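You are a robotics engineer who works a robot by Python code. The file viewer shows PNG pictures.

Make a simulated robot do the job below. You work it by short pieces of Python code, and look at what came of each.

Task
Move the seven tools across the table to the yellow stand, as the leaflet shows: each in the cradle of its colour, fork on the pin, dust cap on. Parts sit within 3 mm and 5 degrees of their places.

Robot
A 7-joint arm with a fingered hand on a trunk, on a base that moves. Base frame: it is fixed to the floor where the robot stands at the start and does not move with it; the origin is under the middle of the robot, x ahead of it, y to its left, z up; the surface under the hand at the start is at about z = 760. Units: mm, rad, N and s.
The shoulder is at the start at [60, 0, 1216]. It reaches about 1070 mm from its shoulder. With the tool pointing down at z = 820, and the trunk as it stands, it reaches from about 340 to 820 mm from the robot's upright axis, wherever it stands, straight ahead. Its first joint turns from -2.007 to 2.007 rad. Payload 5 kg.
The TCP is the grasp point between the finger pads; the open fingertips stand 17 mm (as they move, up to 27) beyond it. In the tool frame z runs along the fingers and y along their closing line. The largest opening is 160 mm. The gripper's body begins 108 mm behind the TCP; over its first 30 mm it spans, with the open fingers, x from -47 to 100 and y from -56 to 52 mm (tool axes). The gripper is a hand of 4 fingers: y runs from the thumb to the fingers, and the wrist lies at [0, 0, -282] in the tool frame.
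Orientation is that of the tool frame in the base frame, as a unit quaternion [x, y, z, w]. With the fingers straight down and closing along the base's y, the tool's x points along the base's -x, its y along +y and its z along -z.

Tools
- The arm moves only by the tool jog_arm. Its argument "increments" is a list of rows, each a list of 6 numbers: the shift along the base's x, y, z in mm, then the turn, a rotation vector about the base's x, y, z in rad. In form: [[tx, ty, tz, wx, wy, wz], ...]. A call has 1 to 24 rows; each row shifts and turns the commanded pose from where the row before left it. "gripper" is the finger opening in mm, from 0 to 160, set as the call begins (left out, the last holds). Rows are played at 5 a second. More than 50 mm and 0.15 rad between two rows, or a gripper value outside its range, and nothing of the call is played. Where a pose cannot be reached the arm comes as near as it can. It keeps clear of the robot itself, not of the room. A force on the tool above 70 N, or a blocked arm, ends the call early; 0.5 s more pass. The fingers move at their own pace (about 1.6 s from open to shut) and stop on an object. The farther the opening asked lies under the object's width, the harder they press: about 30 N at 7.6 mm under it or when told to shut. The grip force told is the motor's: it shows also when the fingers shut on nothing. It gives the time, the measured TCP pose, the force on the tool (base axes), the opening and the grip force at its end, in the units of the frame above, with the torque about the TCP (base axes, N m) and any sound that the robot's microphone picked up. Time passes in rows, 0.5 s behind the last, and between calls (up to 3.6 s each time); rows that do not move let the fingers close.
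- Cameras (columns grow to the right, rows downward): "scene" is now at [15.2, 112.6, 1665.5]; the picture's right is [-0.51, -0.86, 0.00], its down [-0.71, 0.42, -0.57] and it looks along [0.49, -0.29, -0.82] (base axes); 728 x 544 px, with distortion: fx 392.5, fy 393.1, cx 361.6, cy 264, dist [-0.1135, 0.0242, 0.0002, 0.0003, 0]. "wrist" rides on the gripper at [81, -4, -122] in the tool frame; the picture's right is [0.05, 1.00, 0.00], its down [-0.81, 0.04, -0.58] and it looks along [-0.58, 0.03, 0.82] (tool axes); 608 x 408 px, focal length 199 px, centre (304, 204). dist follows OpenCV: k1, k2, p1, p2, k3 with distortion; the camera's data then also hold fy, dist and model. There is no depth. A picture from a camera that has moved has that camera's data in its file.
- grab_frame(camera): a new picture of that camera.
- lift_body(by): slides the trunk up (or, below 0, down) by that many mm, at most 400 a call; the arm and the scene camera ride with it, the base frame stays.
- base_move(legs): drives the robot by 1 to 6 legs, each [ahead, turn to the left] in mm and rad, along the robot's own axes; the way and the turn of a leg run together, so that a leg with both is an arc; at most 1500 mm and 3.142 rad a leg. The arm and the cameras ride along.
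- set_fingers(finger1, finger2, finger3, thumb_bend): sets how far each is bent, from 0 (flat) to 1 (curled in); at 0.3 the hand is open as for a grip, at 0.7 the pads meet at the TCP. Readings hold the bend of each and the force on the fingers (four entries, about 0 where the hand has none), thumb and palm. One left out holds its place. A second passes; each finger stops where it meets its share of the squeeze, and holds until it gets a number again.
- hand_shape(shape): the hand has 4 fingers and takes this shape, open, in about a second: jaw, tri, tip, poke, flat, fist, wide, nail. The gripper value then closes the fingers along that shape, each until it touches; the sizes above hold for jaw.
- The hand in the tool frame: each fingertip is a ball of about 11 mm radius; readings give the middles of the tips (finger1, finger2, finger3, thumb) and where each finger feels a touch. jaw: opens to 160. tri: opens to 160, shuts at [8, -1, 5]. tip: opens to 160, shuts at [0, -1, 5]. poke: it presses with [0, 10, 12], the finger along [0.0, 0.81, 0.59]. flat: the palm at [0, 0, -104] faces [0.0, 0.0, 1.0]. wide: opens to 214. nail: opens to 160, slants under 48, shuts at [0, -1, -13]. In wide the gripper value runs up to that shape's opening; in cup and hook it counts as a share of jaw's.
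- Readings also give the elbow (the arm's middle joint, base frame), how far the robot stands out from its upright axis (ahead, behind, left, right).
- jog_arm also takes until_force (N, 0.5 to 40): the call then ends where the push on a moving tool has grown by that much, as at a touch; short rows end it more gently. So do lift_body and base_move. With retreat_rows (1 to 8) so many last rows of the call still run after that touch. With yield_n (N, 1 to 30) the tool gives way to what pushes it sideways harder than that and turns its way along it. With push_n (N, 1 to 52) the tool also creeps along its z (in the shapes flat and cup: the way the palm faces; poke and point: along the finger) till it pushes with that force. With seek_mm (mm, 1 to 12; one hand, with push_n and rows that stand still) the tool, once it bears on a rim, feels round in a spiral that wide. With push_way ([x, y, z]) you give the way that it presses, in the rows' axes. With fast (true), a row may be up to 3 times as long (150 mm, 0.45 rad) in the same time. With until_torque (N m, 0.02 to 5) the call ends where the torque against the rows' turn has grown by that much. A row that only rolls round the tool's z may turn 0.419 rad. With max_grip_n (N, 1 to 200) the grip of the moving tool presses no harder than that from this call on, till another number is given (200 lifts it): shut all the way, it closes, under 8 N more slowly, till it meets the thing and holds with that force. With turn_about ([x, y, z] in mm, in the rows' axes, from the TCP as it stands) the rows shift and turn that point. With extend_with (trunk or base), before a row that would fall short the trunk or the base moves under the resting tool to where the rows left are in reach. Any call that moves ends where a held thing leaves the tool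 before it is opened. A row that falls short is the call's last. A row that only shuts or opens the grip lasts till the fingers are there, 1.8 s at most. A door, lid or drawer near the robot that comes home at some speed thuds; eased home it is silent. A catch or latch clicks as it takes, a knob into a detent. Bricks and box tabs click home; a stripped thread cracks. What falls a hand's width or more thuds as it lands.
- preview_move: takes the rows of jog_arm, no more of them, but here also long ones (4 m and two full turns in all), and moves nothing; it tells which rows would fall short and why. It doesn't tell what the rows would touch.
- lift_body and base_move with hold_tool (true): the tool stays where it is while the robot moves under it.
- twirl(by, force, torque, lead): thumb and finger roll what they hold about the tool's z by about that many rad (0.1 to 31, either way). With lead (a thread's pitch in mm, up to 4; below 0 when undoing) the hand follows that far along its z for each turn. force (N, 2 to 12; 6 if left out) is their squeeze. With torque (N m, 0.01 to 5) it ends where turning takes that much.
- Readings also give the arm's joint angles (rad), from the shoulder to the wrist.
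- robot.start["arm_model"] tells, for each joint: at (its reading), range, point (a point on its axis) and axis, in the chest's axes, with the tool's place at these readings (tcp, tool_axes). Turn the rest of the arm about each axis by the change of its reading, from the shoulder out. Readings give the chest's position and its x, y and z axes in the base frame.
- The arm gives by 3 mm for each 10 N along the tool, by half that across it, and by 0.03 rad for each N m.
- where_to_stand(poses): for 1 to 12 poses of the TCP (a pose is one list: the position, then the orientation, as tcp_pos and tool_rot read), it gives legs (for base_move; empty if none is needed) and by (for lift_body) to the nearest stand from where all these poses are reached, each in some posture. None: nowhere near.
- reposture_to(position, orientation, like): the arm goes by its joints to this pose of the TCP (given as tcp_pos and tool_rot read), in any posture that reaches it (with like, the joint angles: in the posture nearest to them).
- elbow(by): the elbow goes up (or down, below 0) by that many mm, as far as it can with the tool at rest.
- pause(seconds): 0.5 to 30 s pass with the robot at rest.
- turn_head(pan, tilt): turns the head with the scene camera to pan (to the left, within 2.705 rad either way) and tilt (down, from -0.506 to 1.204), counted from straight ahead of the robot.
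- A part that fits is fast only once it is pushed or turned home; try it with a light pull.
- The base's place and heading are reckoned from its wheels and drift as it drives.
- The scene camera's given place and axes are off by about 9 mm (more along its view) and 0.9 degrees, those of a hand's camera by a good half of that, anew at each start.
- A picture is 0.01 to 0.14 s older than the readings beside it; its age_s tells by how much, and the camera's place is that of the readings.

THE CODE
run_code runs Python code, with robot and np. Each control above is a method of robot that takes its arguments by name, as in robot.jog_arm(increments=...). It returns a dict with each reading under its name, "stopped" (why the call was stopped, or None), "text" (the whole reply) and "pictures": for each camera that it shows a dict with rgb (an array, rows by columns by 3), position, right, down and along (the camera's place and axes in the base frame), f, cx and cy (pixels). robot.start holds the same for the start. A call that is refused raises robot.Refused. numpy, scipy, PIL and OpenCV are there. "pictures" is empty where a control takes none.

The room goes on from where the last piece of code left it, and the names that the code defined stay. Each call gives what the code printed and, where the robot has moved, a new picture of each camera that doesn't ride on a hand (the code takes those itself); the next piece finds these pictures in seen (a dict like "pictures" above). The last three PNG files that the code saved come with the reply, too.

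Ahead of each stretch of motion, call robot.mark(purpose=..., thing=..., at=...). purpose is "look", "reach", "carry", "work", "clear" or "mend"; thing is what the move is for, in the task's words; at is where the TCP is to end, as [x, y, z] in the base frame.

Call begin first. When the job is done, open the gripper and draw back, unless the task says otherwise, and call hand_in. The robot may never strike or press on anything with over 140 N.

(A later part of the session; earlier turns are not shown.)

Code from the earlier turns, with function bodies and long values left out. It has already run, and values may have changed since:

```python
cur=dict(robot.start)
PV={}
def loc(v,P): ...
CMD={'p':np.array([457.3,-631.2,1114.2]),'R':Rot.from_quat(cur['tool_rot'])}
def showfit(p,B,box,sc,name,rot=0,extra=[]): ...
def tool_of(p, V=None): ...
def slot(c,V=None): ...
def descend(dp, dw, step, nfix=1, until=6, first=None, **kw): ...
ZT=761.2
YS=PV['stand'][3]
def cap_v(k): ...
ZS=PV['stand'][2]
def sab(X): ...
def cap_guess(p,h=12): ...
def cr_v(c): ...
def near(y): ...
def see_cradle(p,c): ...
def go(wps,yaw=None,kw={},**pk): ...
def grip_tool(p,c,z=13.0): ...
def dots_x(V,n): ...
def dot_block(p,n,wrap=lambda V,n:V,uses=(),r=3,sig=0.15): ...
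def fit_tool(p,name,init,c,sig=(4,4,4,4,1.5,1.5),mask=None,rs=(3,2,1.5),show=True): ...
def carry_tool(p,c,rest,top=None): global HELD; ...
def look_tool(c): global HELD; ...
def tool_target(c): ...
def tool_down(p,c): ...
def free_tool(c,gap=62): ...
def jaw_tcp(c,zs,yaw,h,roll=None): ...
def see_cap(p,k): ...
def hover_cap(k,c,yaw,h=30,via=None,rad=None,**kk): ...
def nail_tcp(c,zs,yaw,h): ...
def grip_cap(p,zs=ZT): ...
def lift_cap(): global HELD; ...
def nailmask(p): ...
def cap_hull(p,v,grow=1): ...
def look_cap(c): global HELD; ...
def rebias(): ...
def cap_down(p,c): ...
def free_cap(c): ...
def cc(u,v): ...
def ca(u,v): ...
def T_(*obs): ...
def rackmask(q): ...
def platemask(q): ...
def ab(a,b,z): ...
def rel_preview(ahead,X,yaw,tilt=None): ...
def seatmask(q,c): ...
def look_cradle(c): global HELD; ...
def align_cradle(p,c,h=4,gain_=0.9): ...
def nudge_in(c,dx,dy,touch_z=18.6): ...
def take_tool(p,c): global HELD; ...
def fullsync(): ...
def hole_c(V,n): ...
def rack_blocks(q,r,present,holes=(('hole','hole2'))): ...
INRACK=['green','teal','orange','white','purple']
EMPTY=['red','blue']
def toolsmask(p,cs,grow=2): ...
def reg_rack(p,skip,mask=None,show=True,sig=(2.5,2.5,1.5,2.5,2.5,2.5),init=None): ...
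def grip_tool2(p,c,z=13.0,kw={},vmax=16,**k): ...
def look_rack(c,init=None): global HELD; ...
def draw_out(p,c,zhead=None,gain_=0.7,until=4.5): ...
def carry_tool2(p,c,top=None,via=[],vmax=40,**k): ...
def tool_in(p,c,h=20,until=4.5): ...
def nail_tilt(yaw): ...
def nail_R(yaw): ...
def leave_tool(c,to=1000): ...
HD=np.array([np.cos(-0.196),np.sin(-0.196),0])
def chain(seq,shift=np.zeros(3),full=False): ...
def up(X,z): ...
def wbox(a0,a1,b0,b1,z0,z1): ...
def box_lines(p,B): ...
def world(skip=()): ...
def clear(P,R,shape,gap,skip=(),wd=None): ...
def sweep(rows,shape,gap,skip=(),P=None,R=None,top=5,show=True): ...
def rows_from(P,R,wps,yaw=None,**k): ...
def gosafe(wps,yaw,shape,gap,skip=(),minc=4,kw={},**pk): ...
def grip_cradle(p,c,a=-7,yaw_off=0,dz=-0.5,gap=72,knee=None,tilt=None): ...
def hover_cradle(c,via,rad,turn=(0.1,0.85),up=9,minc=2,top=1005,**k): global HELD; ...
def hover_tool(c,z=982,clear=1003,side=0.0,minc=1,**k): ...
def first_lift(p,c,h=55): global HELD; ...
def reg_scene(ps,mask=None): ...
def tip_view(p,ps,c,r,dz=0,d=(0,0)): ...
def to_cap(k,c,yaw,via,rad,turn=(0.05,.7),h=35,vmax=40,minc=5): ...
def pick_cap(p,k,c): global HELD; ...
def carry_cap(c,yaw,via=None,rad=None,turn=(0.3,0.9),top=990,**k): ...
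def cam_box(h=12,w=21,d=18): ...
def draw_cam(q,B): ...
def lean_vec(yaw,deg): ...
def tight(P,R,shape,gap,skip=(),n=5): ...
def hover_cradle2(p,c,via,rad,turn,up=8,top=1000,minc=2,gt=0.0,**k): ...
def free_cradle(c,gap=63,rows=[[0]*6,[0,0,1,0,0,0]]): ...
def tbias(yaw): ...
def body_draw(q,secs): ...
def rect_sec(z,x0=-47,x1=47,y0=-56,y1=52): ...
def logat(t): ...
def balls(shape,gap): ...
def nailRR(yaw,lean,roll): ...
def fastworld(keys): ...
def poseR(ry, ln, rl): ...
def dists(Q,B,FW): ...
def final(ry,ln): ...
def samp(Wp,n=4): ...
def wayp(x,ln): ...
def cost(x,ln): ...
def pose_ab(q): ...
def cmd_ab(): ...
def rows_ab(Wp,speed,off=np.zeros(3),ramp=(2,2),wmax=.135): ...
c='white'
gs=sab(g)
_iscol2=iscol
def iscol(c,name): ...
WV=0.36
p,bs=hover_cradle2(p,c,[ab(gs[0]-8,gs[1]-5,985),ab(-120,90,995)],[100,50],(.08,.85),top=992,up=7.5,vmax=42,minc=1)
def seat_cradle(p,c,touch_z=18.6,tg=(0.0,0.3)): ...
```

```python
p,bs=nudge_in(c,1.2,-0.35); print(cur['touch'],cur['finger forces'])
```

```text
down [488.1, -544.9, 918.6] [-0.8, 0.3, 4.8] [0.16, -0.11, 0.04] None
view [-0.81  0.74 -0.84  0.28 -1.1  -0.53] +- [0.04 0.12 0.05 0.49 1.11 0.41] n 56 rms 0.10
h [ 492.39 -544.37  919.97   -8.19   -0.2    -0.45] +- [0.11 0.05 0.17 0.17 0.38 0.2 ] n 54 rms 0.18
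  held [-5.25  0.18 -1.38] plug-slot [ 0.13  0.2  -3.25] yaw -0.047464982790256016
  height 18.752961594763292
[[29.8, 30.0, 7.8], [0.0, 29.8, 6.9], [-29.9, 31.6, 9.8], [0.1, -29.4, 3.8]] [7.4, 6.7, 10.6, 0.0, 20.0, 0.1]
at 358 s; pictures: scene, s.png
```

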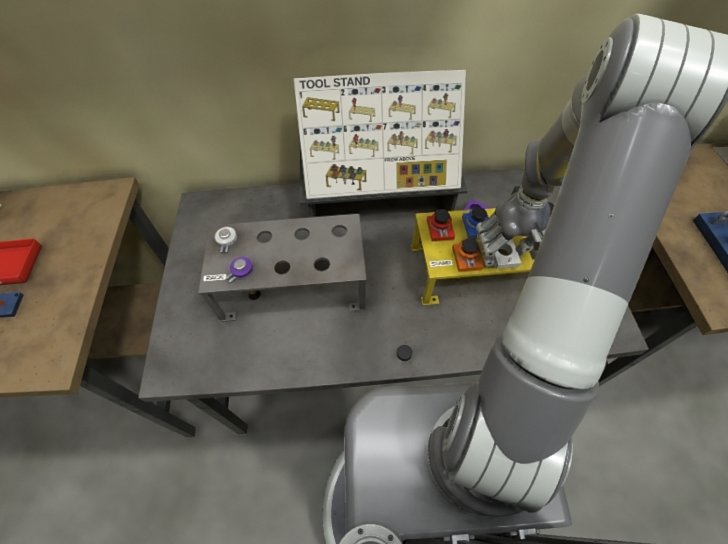

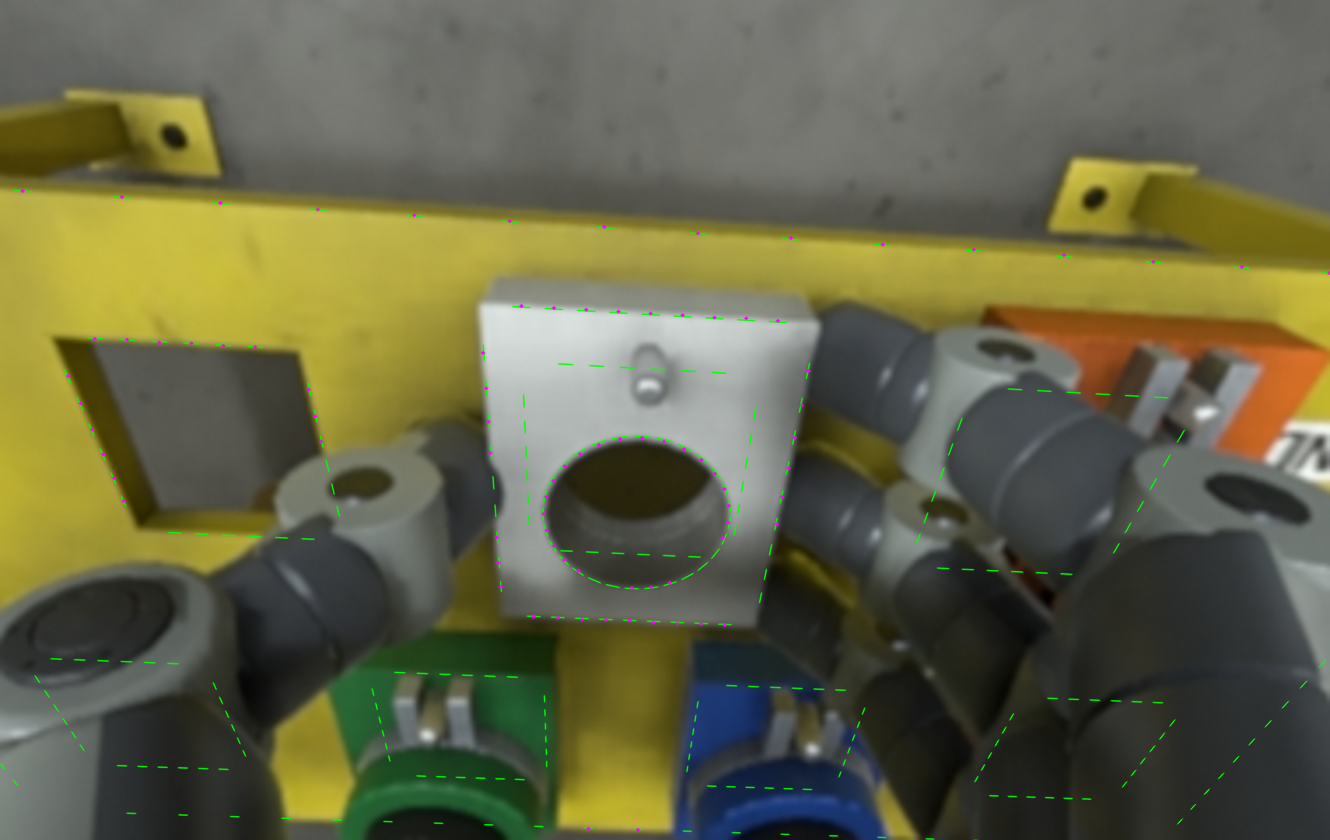

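```python
p,bs=free_cradle(c,gap=60.5,rows=[[0,-.3,1.5,0,0,0],[0,0,1.0,0,0,0]]); t,R=tool_of(p); print(sab(t)-sab(PV['k_white']),cur['fingertips'])
assert max(cur['finger forces'])<2
p,bs=hover_tool(c,minc=0); showfit(p,bs,(100,0,560,280),3,'w.png')
```

```text
t 358.8 tcp [487.0, -546.1, 918.2] yaw -8.3 F [0.3, -0.4, 3.0] T [0.08, -0.06, 0.03] gap 58.1 grip 0.1 stop None
   cmd [ 486.5  -544.05  919.49] -8.3 meas-cmd [ 0.5  -2.05 -1.29] [2.14 1.85 0.92] q [0.426, 0.641, 0.026, 1.909, -0.204, 0.691, -2.182]
   [0.5, 0.7, 1.4, 0.1, 0.3, 0.1]
view [-0.67  0.92  0.81  0.82 -0.78 -1.74] +- [0.04 0.14 0.05 0.53 1.11 0.42] n 55 rms 0.10
k_white [ 492.35 -545.26  917.53   -8.14   -0.05   -0.09] +- [0.1  0.05 0.16 0.15 0.24 0.17] n 57 rms 0.19
  seated [-0.08 -0.61 16.32] 0.0028737273781853645
[-5.08 -0.66  1.28] [[30.1, 40.2, 6.2], [-0.1, 39.9, 6.5], [-30.1, 40.4, 5.9], [0.2, -40.8, 4.1]]
  clearance ['u_orange/f2 2.0 z930', 'k_white/f3 4.3 z930', 'q_orange/f2 4.4 z930', 'k_orange/f1 12.4 z930', 'stand/f1 12.8 z930']
t 363.5 tcp [682.5, 112.4, 979.8] yaw -12.2 F [-0.1, -0.8, 0.1] T [-0.02, -0.03, 0.01] gap 60.5 grip 0.1 stop None
   cmd [683.   112.92 982.  ] -12.6 meas-cmd [-0.5  -0.52 -2.2 ] [2.21 1.77 7.34] q [-0.67, 1.007, 0.122, 1.004, -0.489, 1.344, -1.15]
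view [ 0.74 -1.07 -1.37  2.35  0.97 -0.08] +- [0.05 0.05 0.14 0.54 0.89 0.35] n 175 rms 0.41
h [683.86 115.07 924.74 -11.94  -0.01   0.01] +- [0.16 0.05 0.32 0.11 0.05 0.05] n 60 rms 0.24 dots [6]
  vs map [ 0.42  0.2  -0.19  0.65]
at 364 s; pictures: scene, s.png, w.png
```

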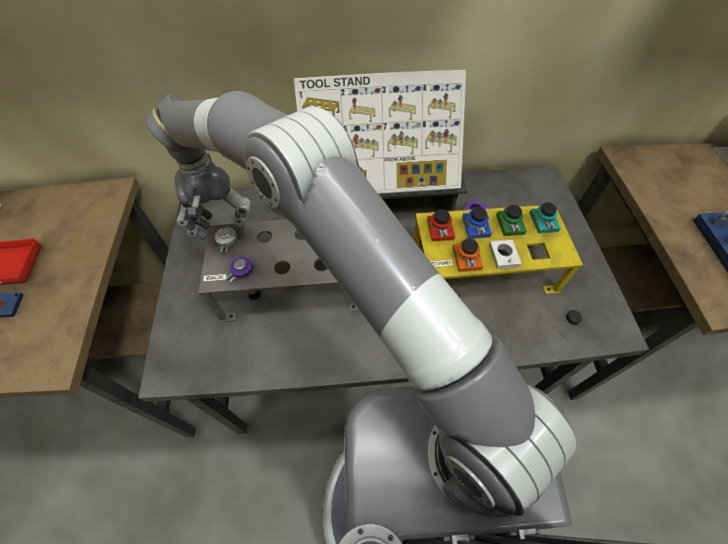

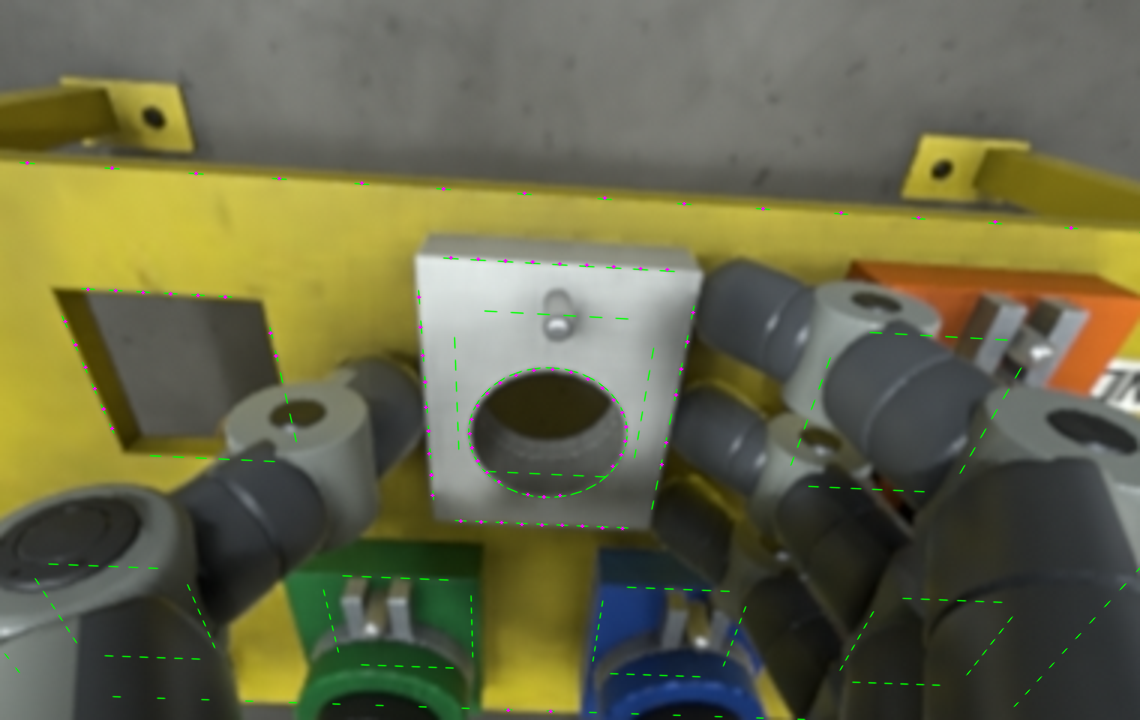

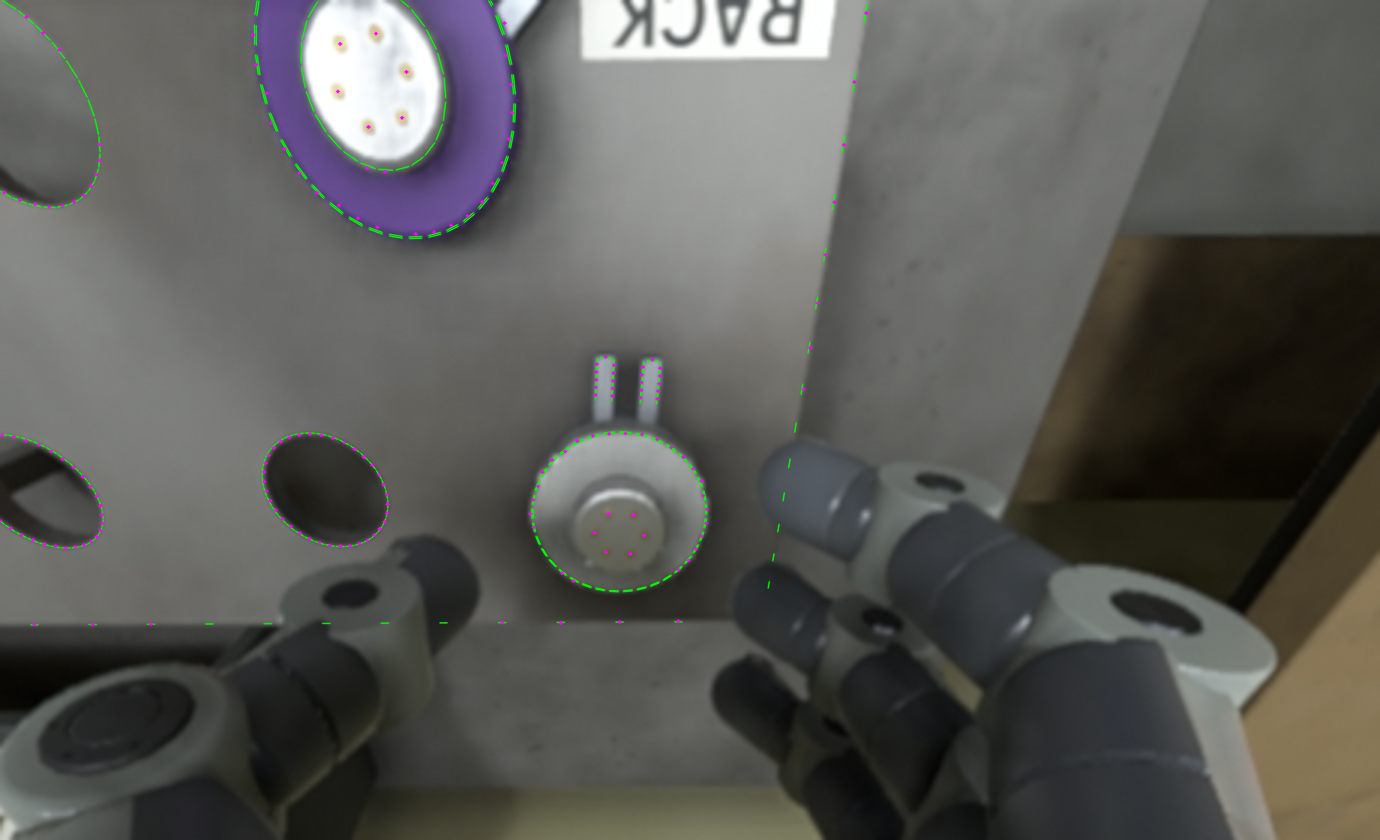

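```python
WV=0.27; TBIAS=tbias(-12); PV['hole6'][:2]=[683.7,115.0]
p,HELD,bs=grip_tool2(p,c,kw=dict(gripper=66)); showfit(p,bs,(220,110,400,250),5,'g.png')
p,bs=first_lift(p,c)
```

```text
t 364.9 tcp [682.0, 113.3, 936.6] yaw -11.7 F [0.2, 0.4, -0.1] T [-0.02, -0.02, -0.01] gap 65.2 grip 0.1 stop None
   cmd [682.39 113.42 939.62] -11.9 meas-cmd [-0.39 -0.12 -3.02] [2.4  3.77 4.17] q [-0.67, 1.063, 0.127, 1.011, -0.476, 1.267, -1.124]
t 366.2 tcp [683.4, 112.4, 936.7] yaw -11.7 F [-0.8, -1.9, 0.6] T [0.05, 0.01, 0.02] gap 41.0 grip 30.7 stop None
   cmd [682.39 113.42 939.62] -11.9 meas-cmd [ 1.01 -1.02 -2.92] [2.4  3.77 4.17] q [-0.667, 1.061, 0.129, 1.016, -0.475, 1.264, -1.124]
  touch [[22.9, 17.9, 3.7], [1.5, 30.9, 6.1], [-23.2, 16.2, 3.2], [0.4, -20.9, 2.9]] [3.8, 16.3, 2.2, 0.0, 24.2, 0.1] [-0.31, -0.82, -0.2]
view [ 0.73 -0.26 -0.84 -1.05 -0.17 -2.37] +- [0.08 0.07 0.14 0.67 1.08 0.55] n 112 rms 0.41
h [684.47 116.39 925.66 -11.82  -2.29   0.76] +- [0.21 0.1  0.22 0.18 0.29 0.41] n 55 rms 0.39 dots [6]
  held [ 0.16  5.08 11.43] moved [0.61 1.32 0.82]
  fix [-0.82 -1.72  5.85] [ 1.67 -0.22  0.  ]
t 367.9 tcp [681.8, 110.7, 994.1] yaw -11.7 F [-0.5, -0.6, -4.1] T [-0.06, 0.0, 0.01] gap 40.1 grip 27.2 stop None
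   cmd [681.57 111.69 994.47] -11.9 meas-cmd [ 0.23 -0.99 -0.37] [2.66 0.48 4.18] q [-0.649, 0.965, 0.143, 1.047, -0.473, 1.314, -1.155]
  touch [[23.3, 18.6, 3.6], [1.8, 32.5, 7.0], [-22.9, 16.0, 2.7], [0.3, -19.8, 3.3]] [5.1, 16.4, 2.6, 0.1, 22.3, 0.0]
view [ 1.39  0.35  0.61  0.47  0.25 -0.48] +- [0.06 0.06 0.16 0.6  0.85 0.33] n 185 rms 0.46
h [683.72 116.4  982.16 -11.95  -1.07  -0.22] +- [0.22 0.2  0.29 0.34 0.55 0.58] n 49 rms 0.48 dots [6]
  held [ 0.11  5.   11.71] axis - hole [(0, array([0. , 1.4])), (105, array([ 1.2, -0.7])), (139.5, array([ 1.6, -1.4]))]
at 368 s; pictures: scene, g.png, w.png
```

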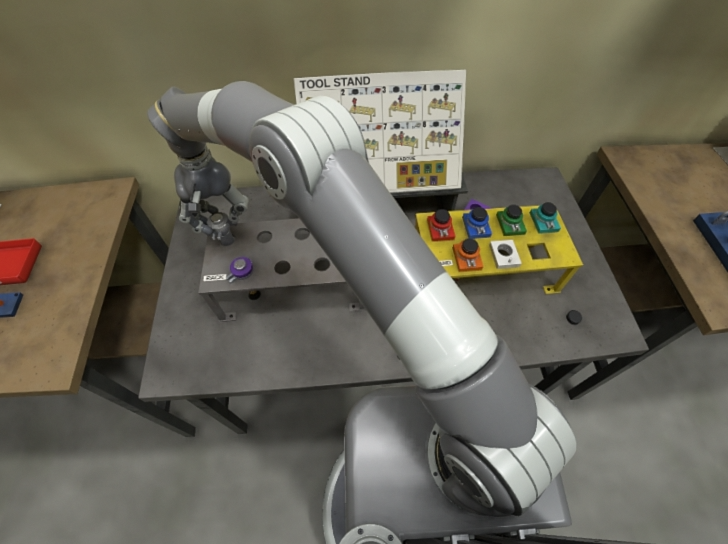

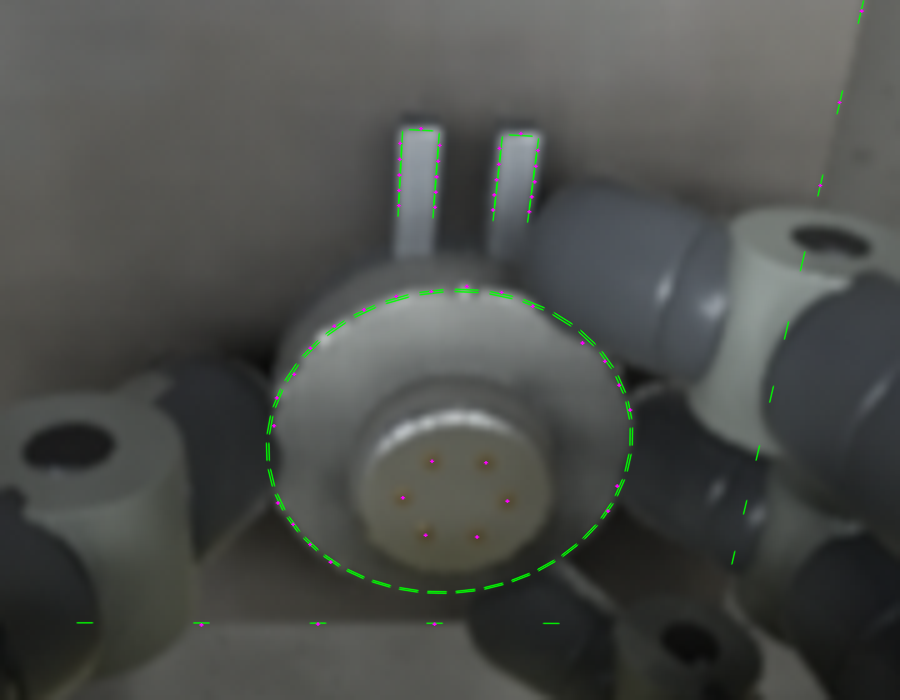

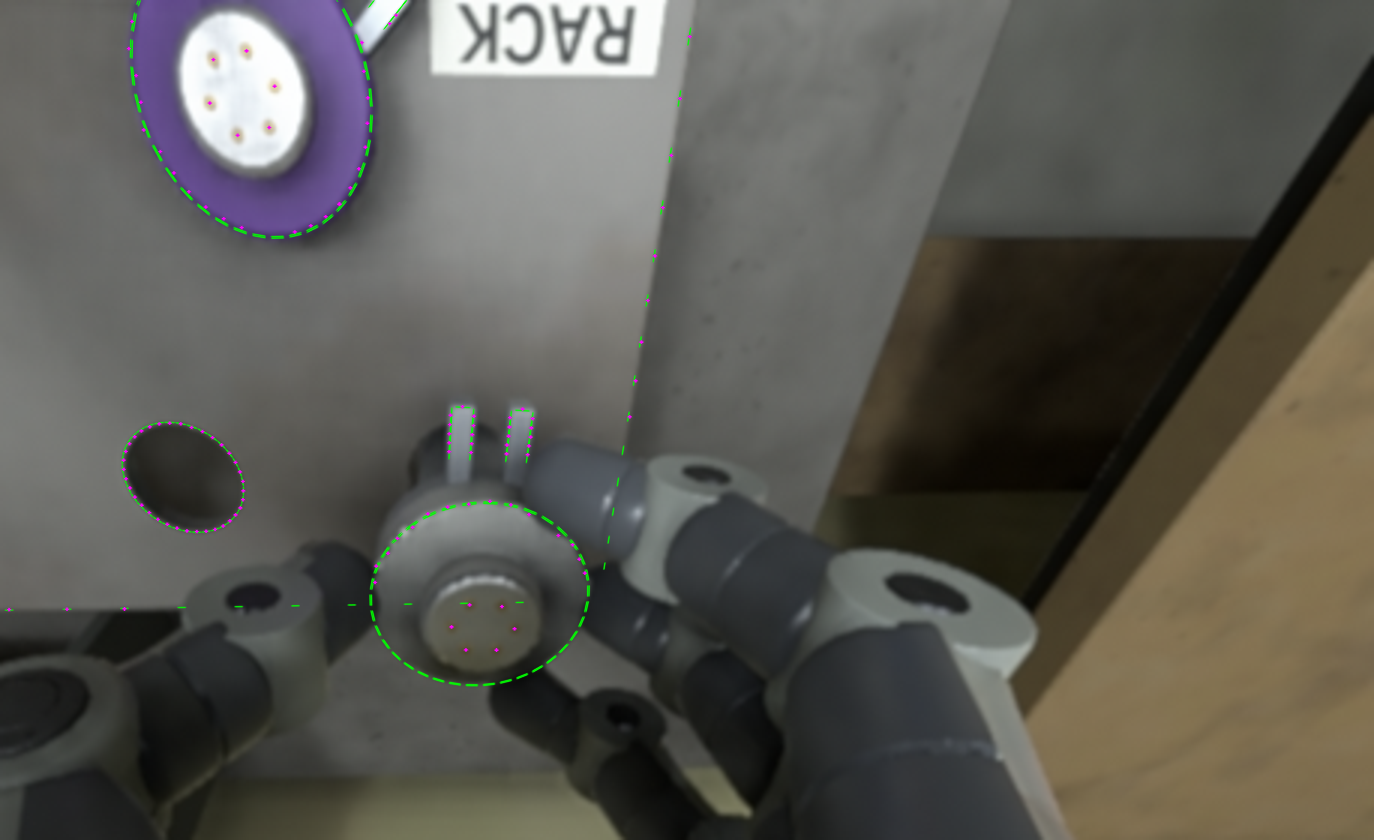

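```python
INRACK.remove('white'); EMPTY.append('white'); TBIAS=tbias(YS)
p,bs=carry_tool2(p,c,vmax=46)
```

```text
t 372.5 tcp [491.6, -551.0, 1087.4] yaw -8.2 F [-0.6, -0.2, -3.4] T [-0.02, -0.04, 0.01] gap 37.4 grip 19.4 stop None
   cmd [ 490.68 -550.2  1089.2 ] -8.1 meas-cmd [ 0.92 -0.8  -1.8 ] [ 6.67  3.79 -1.89] q [0.337, 0.398, -0.112, 1.778, -0.237, 1.187, -2.438]
  touch [[22.9, 17.2, 3.9], [0.4, 31.1, 6.8], [-22.9, 16.3, 2.9], [0.7, -22.0, 3.9]] [2.7, 13.7, 1.3, 0.0, 15.5, 0.0]
view [-0.8   1.42  0.81  0.48  0.39 -0.44] +- [0.38 0.36 0.16 1.27 2.01 0.68] n 72 rms 0.17
h [ 491.01 -546.01 1074.83   -8.08    2.22    1.57] +- [0.19 0.09 0.23 0.15 0.25 0.22] n 61 rms 0.44 dots [6]
  tip [-4.09  4.5  17.99] top [ -1.34  -0.75 157.36] yaw 0.06534852696331761
at 372 s; pictures: scene, t.png
```

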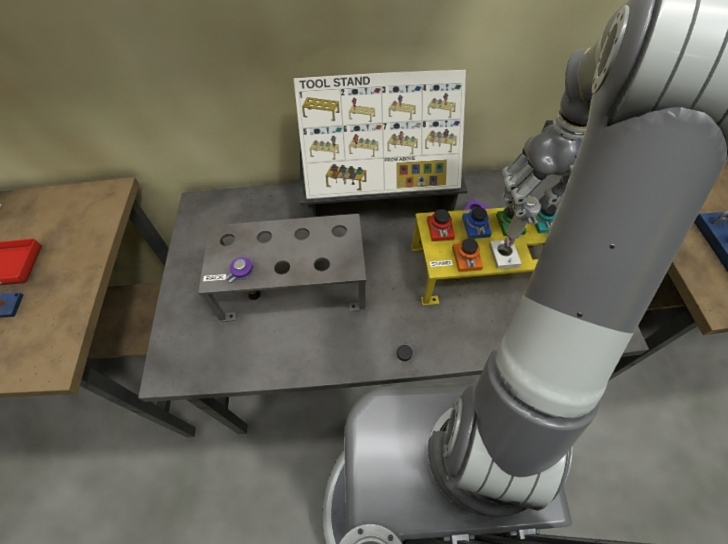

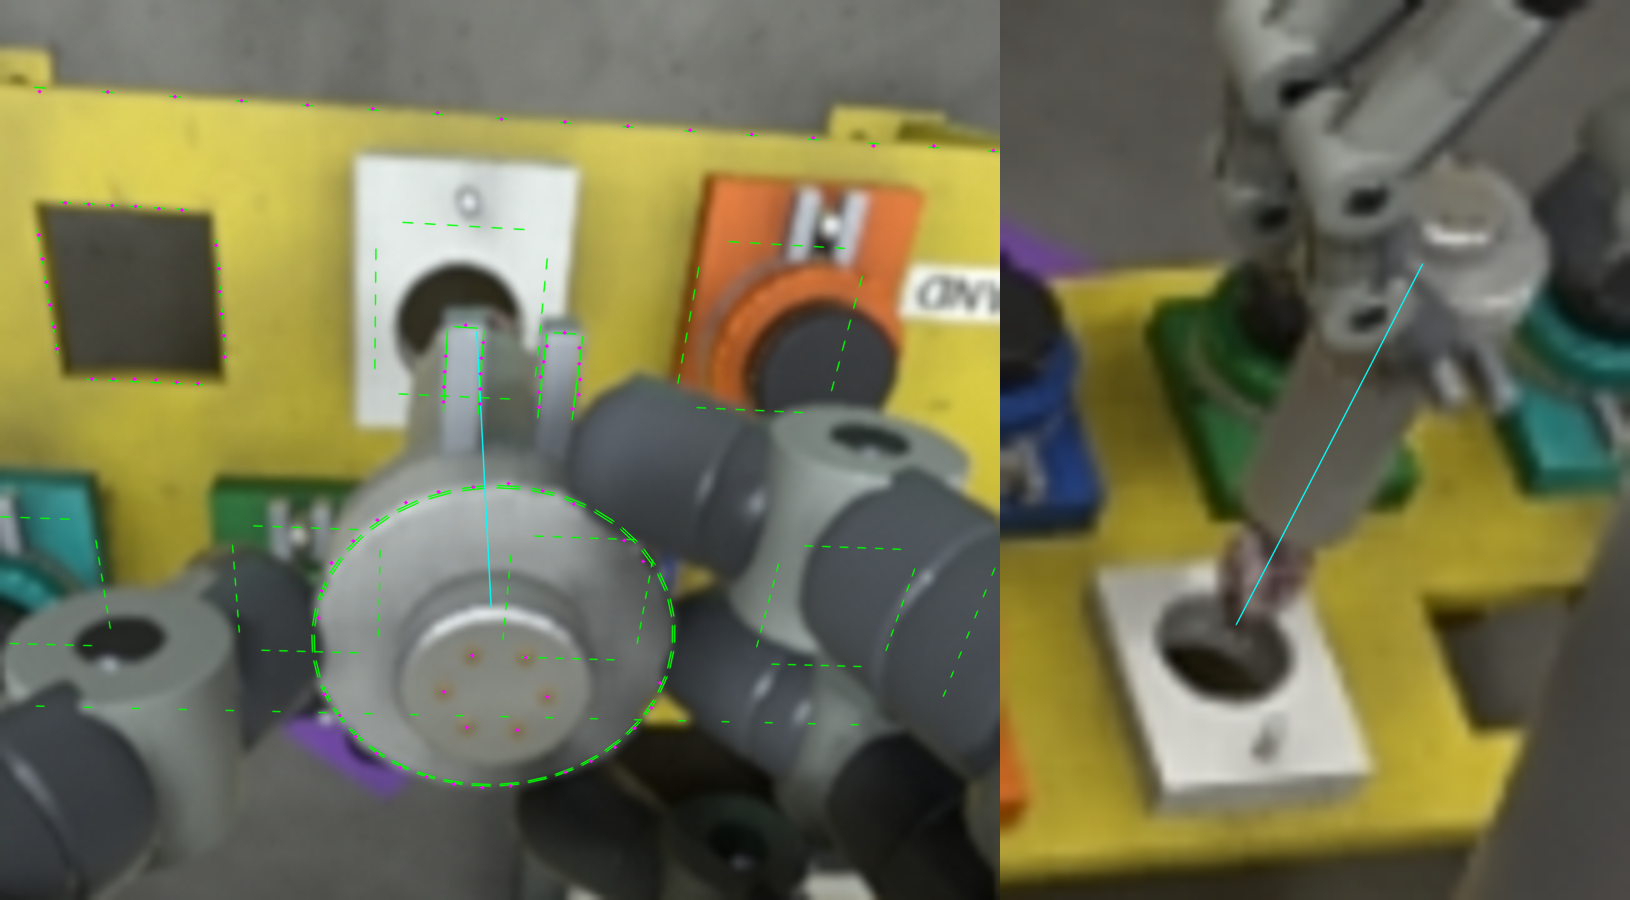

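```python
TBIAS=tbias(YS)+[0,0,0,0,-.3,0]
p,bs=tool_in(p,c,h=20)
```

```text
t 378.4 tcp [492.0, -552.3, 957.6] yaw -8.1 F [-0.1, 0.2, -3.5] T [-0.03, 0.0, 0.02] gap 38.4 grip 21.2 stop None
   cmd [ 492.27 -549.69  959.46] -8.2 meas-cmd [-0.27 -2.61 -1.86] [3.52 5.52 1.02] q [0.354, 0.583, -0.077, 1.876, -0.115, 0.812, -2.328]
  touch [[23.3, 17.0, 4.1], [0.2, 31.0, 7.6], [-21.8, 16.0, 3.1], [1.4, -20.9, 3.4]] [2.3, 13.6, 0.8, 0.0, 14.9, 0.1]
view [-0.41  0.85 -0.42 -0.64  0.58  1.12] +- [0.08 0.13 0.07 0.59 1.2  0.45] n 68 rms 0.09
h [ 492.74 -545.71  945.04   -8.46    0.22    2.  ] +- [0.21 0.09 0.24 0.16 0.25 0.29] n 57 rms 0.48 dots [6]
  tip [  -3.39   -0.79 -111.88] top [ 0.39 -0.45 27.57] yaw -0.31933034519711256
at 378 s; pictures: scene, t.png
```

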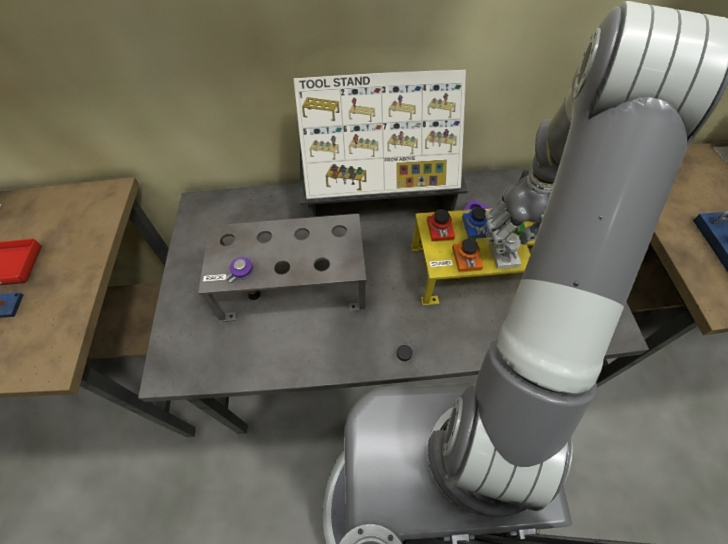

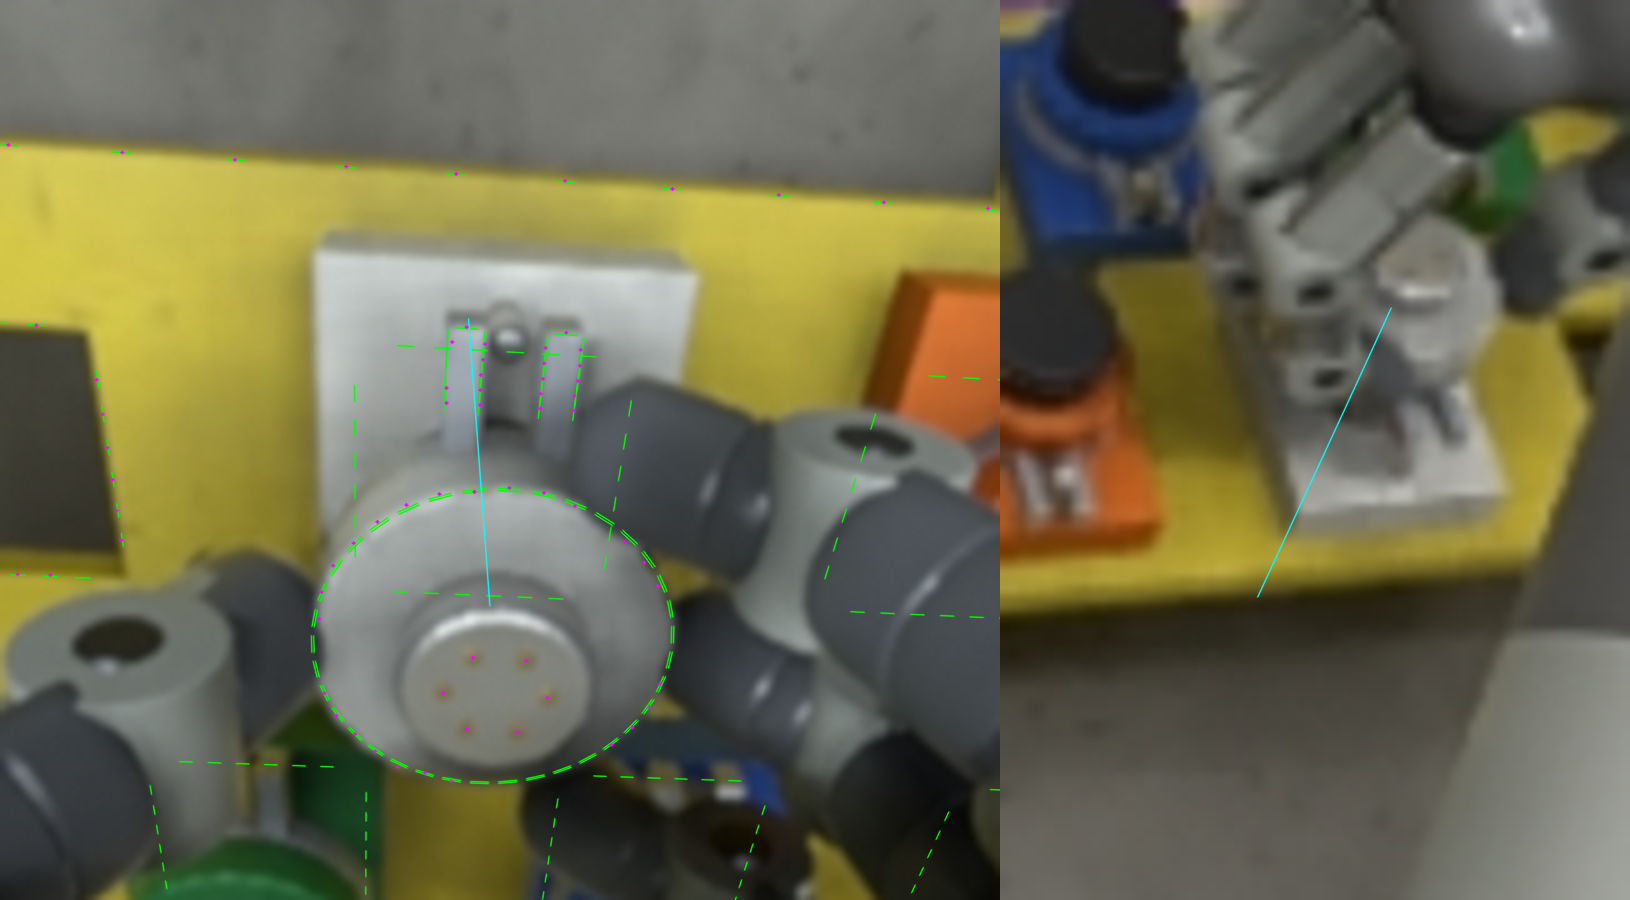

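```python
TBIAS=np.array([0,0,0,0,-.1,-1.0])
p,bs=tool_down(p,c)
p,bs=free_tool(c); print(cur['finger forces'])
```

```text
t 380.0 tcp [492.1, -551.5, 938.2] yaw -7.9 F [0.7, 0.4, -1.2] T [-0.03, -0.02, 0.0] gap 38.4 grip 21.6 stop None
   cmd [ 491.77 -549.07  938.19] -7.9 meas-cmd [ 0.33 -2.43  0.01] [ 2.07  5.84 -0.54] q [0.368, 0.613, -0.063, 1.894, -0.091, 0.742, -2.325]
view [0.11 0.4  1.09 1.   0.45 0.15] +- [0.06 0.12 0.06 0.51 1.12 0.41] n 64 rms 0.10
h [ 492.51 -545.7   924.67   -8.35   -0.42    0.43] +- [0.22 0.09 0.23 0.17 0.26 0.31] n 57 rms 0.51 dots [6]
  tip [   1.54   -1.71 -132.29] top [ 0.15 -0.44  7.2 ] yaw -0.2101512673579009
  above seat -0.3
t 381.4 tcp [491.4, -550.6, 936.5] yaw -7.9 F [0.0, 0.3, -0.8] T [0.01, -0.01, -0.01] gap 63.0 grip 0.0 stop None
   cmd [ 491.77 -549.07  938.19] -7.9 meas-cmd [-0.37 -1.53 -1.69] [ 2.07  5.84 -0.54] q [0.37, 0.614, -0.063, 1.895, -0.089, 0.738, -2.325]
view [-2.46  0.53  0.81 -0.33 -0.66 -0.46] +- [0.06 0.13 0.06 0.53 1.15 0.43] n 59 rms 0.12
u_white [ 492.31 -545.71  925.01   -8.42   -0.45    0.11] +- [0.17 0.07 0.2  0.13 0.19 0.18] n 68 rms 0.44 dots [6]
  rests: vs cradle [-0.04 -0.45  7.54] vs slot [-0.12 -1.06 23.79] yaw -0.27369050199720313
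[0.0, 0.0, 0.1, 0.1, 0.0, 0.1]
at 381 s; pictures: scene, t.png, u.png
```

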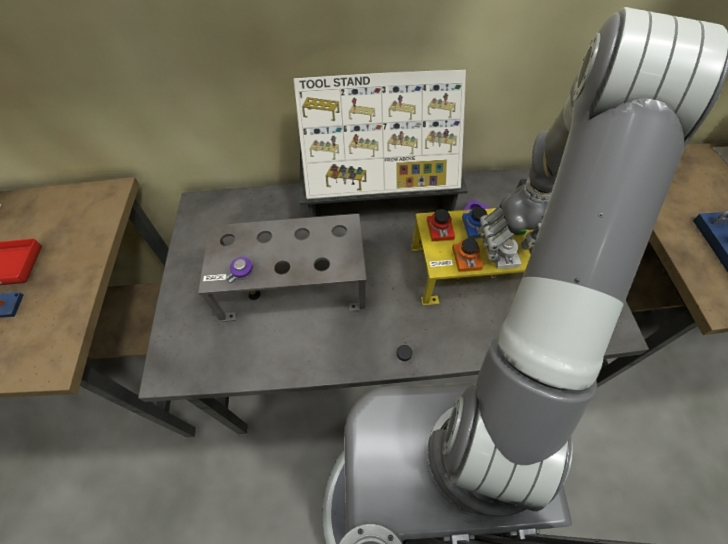

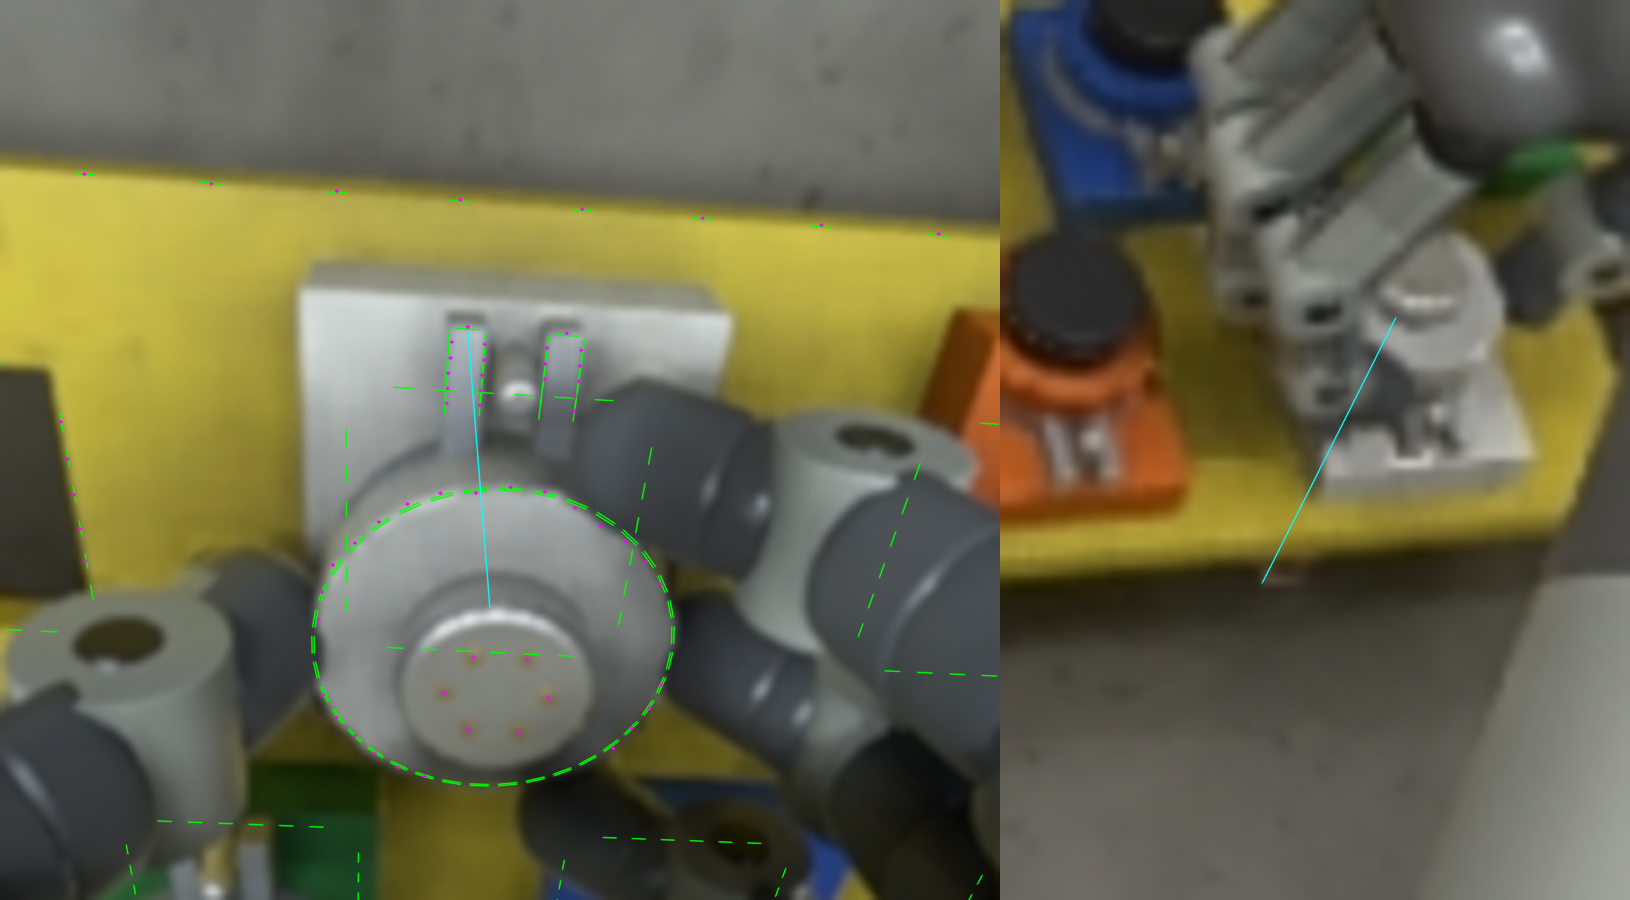

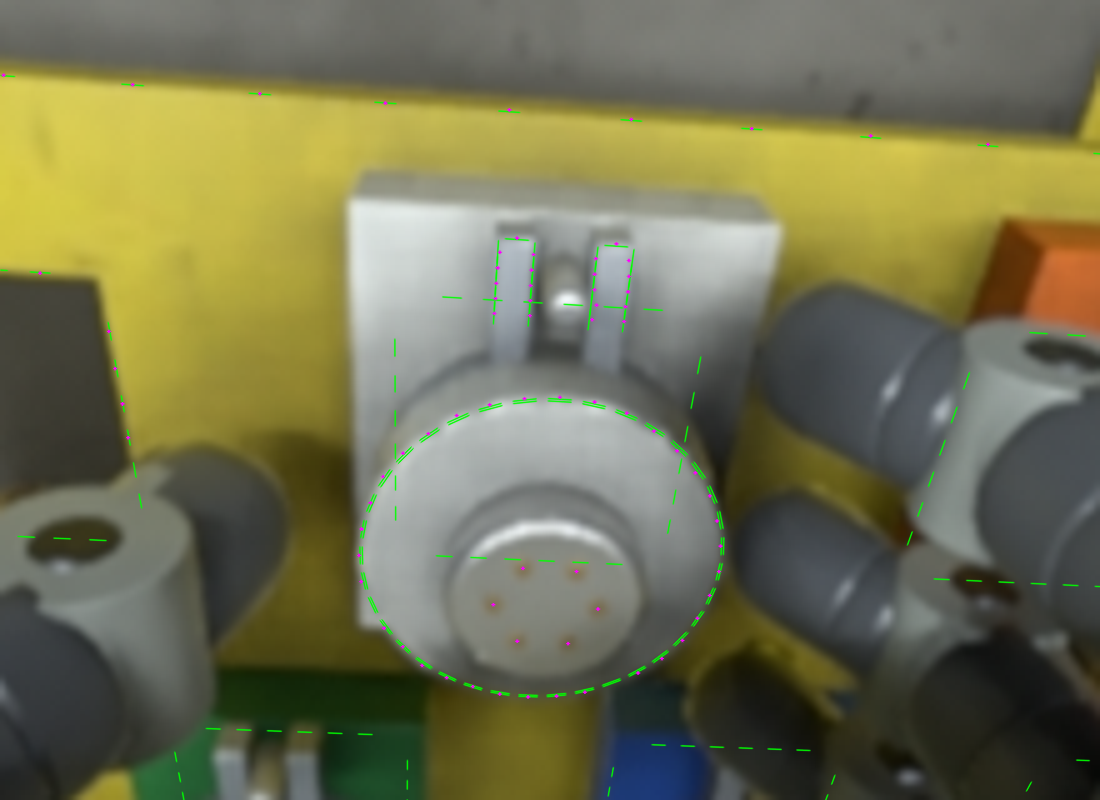

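```python
C_=sab(cap_v('C')); u=PV['u_white']
for ry in (0,30,60):
    for ln in (0,-4,-7):
        y=np.radians(YS+ry); LEAN=np.radians(ln); T=nail_tcp(cap_v('C'),ZT,y,0); tl=nail_tilt(y); out=[]
        for m in (0,10):
            t=chain([(CMD['p']+[0,0,55],YS),(ab(C_[0]+40,C_[1]-40,990),YS+ry,tl),(T+[0,0,120]-HD*m,YS+ry,tl),(T+[0,0,35]-HD*m,YS+ry,tl),(T-[0,0,3]-HD*m,YS+ry,tl),(ab(C_[0]+30,C_[1]-30,985),YS+ry,tl),(up(u,990),YS+60,nail_tilt(np.radians(YS+60))),(up(u,936),YS+60,nail_tilt(np.radians(YS+60)))])
            out.append(t[:110])
        print(ry,ln,out)
for ry in (45,60,75,90):
    LEAN=np.radians(-4); y=np.radians(YS+ry); P=np.array([u[0],u[1],936.]); print(ry,tight(P,nail_R(y),'nail',34,('q_white','u_white')),tight(P,nail_R(y),'nail',48,('q_white','u_white'),2))
```

```text
0 0 ['would fall short: row 3 (row 3: joint 4 at its end (1 is at the shoulder); short by 11.0 mm and 0.0 rad; anoth', 'would fall short: row 3, 4 (row 3: joint 4 at its end (1 is at the shoulder); short by 51.0 mm and 0.0 rad; an']
0 -4 ['every row is in reach', 'every row is in reach']
0 -7 ['every row is in reach', 'every row is in reach']
30 0 ['every row is in reach', 'would fall short: row 3 (row 3: joint 4 at its end (1 is at the shoulder); short by 41.0 mm and 0.0 rad; anoth']
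30 -4 ['every row is in reach', 'every row is in reach']
30 -7 ['every row is in reach', 'every row is in reach']
60 0 ['every row is in reach', 'would fall short: row 3 (row 3: joint 4 at its end (1 is at the shoulder); short by 33.0 mm and 0.0 rad; anoth']
60 -4 ['every row is in reach', 'every row is in reach']
60 -7 ['every row is in reach', 'every row is in reach']
45 ['pin_orange/f3 -1.1', 'k_orange/f3 4.6', 'u_orange/f3 8.4', 'q_orange/f3 10.9', 'pin_white/f2 16.2'] ['pin_green/th 14.9', 'q_green/th 16.1']
60 ['pin_white/f2 11.5', 'q_green/th 13.9', 'u_green/th 17.2', 'pin_green/th 17.8', 'k_orange/f3 19.5'] ['q_green/th 9.6', 'u_green/th 12.2']
75 ['pin_white/f2 8.5', 'q_green/th 16.9', 'u_green/th 19.2', 'k_white/th 19.7', 'k_green/th 25.2'] ['pin_white/f2 8.6', 'q_green/th 12.9']
90 ['pin_white/f2 7.9', 'k_white/th 19.8', 'q_blue/th 25.5', 'u_blue/th 26.3', 'u_green/th 26.9'] ['pin_white/f2 7.8', 'k_white/th 20.8']
at 381 s; pictures: scene
```

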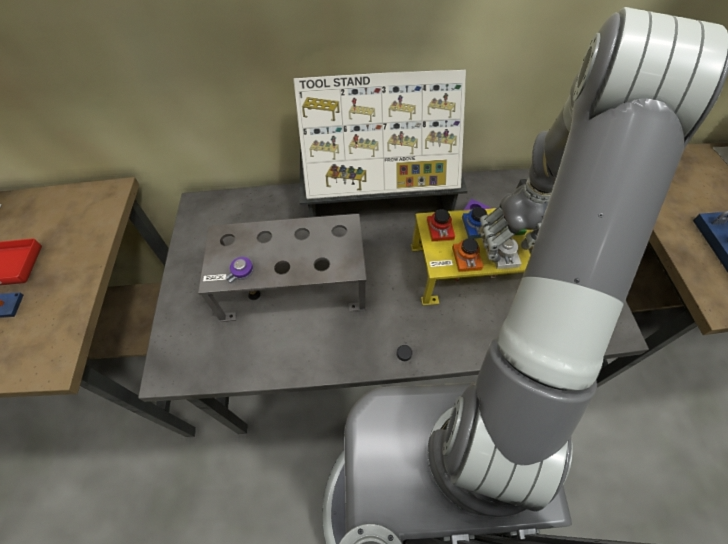

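```python
LEAN=np.radians(-4.5); yC=np.radians(YS+30)
leave_tool(c,992)
p,bs=to_cap('C',c,yC,[ab(C_[0]+45,C_[1]-45,1000),ab(C_[0]+12,C_[1],860)],[85,30],vmax=36)
```

```text
t 382.8 tcp [492.1, -550.6, 990.4] yaw -7.8 F [-0.3, -1.5, -0.2] T [0.02, -0.01, -0.02] gap 62.6 grip 0.1 stop None
   cmd [ 491.98 -547.59  992.  ] -7.9 meas-cmd [ 0.12 -3.01 -1.6 ] [1.91 3.82 1.44] q [0.346, 0.517, -0.089, 1.885, -0.126, 0.864, -2.354]
  clearance ['capC/th 24.5 z795', 'q_white/th 42.2 z992', 'q_orange/f2 46.2 z993', 'stand/th 55.8 z857']
t 387.3 tcp [350.6, -259.0, 794.8] yaw 22.1 F [-0.5, -0.3, -0.6] T [-0.01, 0.02, 0.02] gap 48.2 grip 0.1 stop None
   cmd [ 349.3  -257.77  795.27] 21.9 meas-cmd [ 1.3  -1.23 -0.47] [2.16 4.73 3.02] q [-0.19, 0.766, -0.003, 2.442, -0.134, 0.023, -1.84]
[[29.6, 125.5, -14.9], [-0.6, 34.1, -12.3], [-30.7, 124.8, -15.0], [0.2, -35.7, -13.7]]
h [ 350.7  -258.35  761.2     0.      0.      0.  ] +- [0.06 0.06 0.   0.   0.   0.  ] n 55 rms 0.34
  vs map [-0.11  0.45]
at 387 s; pictures: scene, w.png
```

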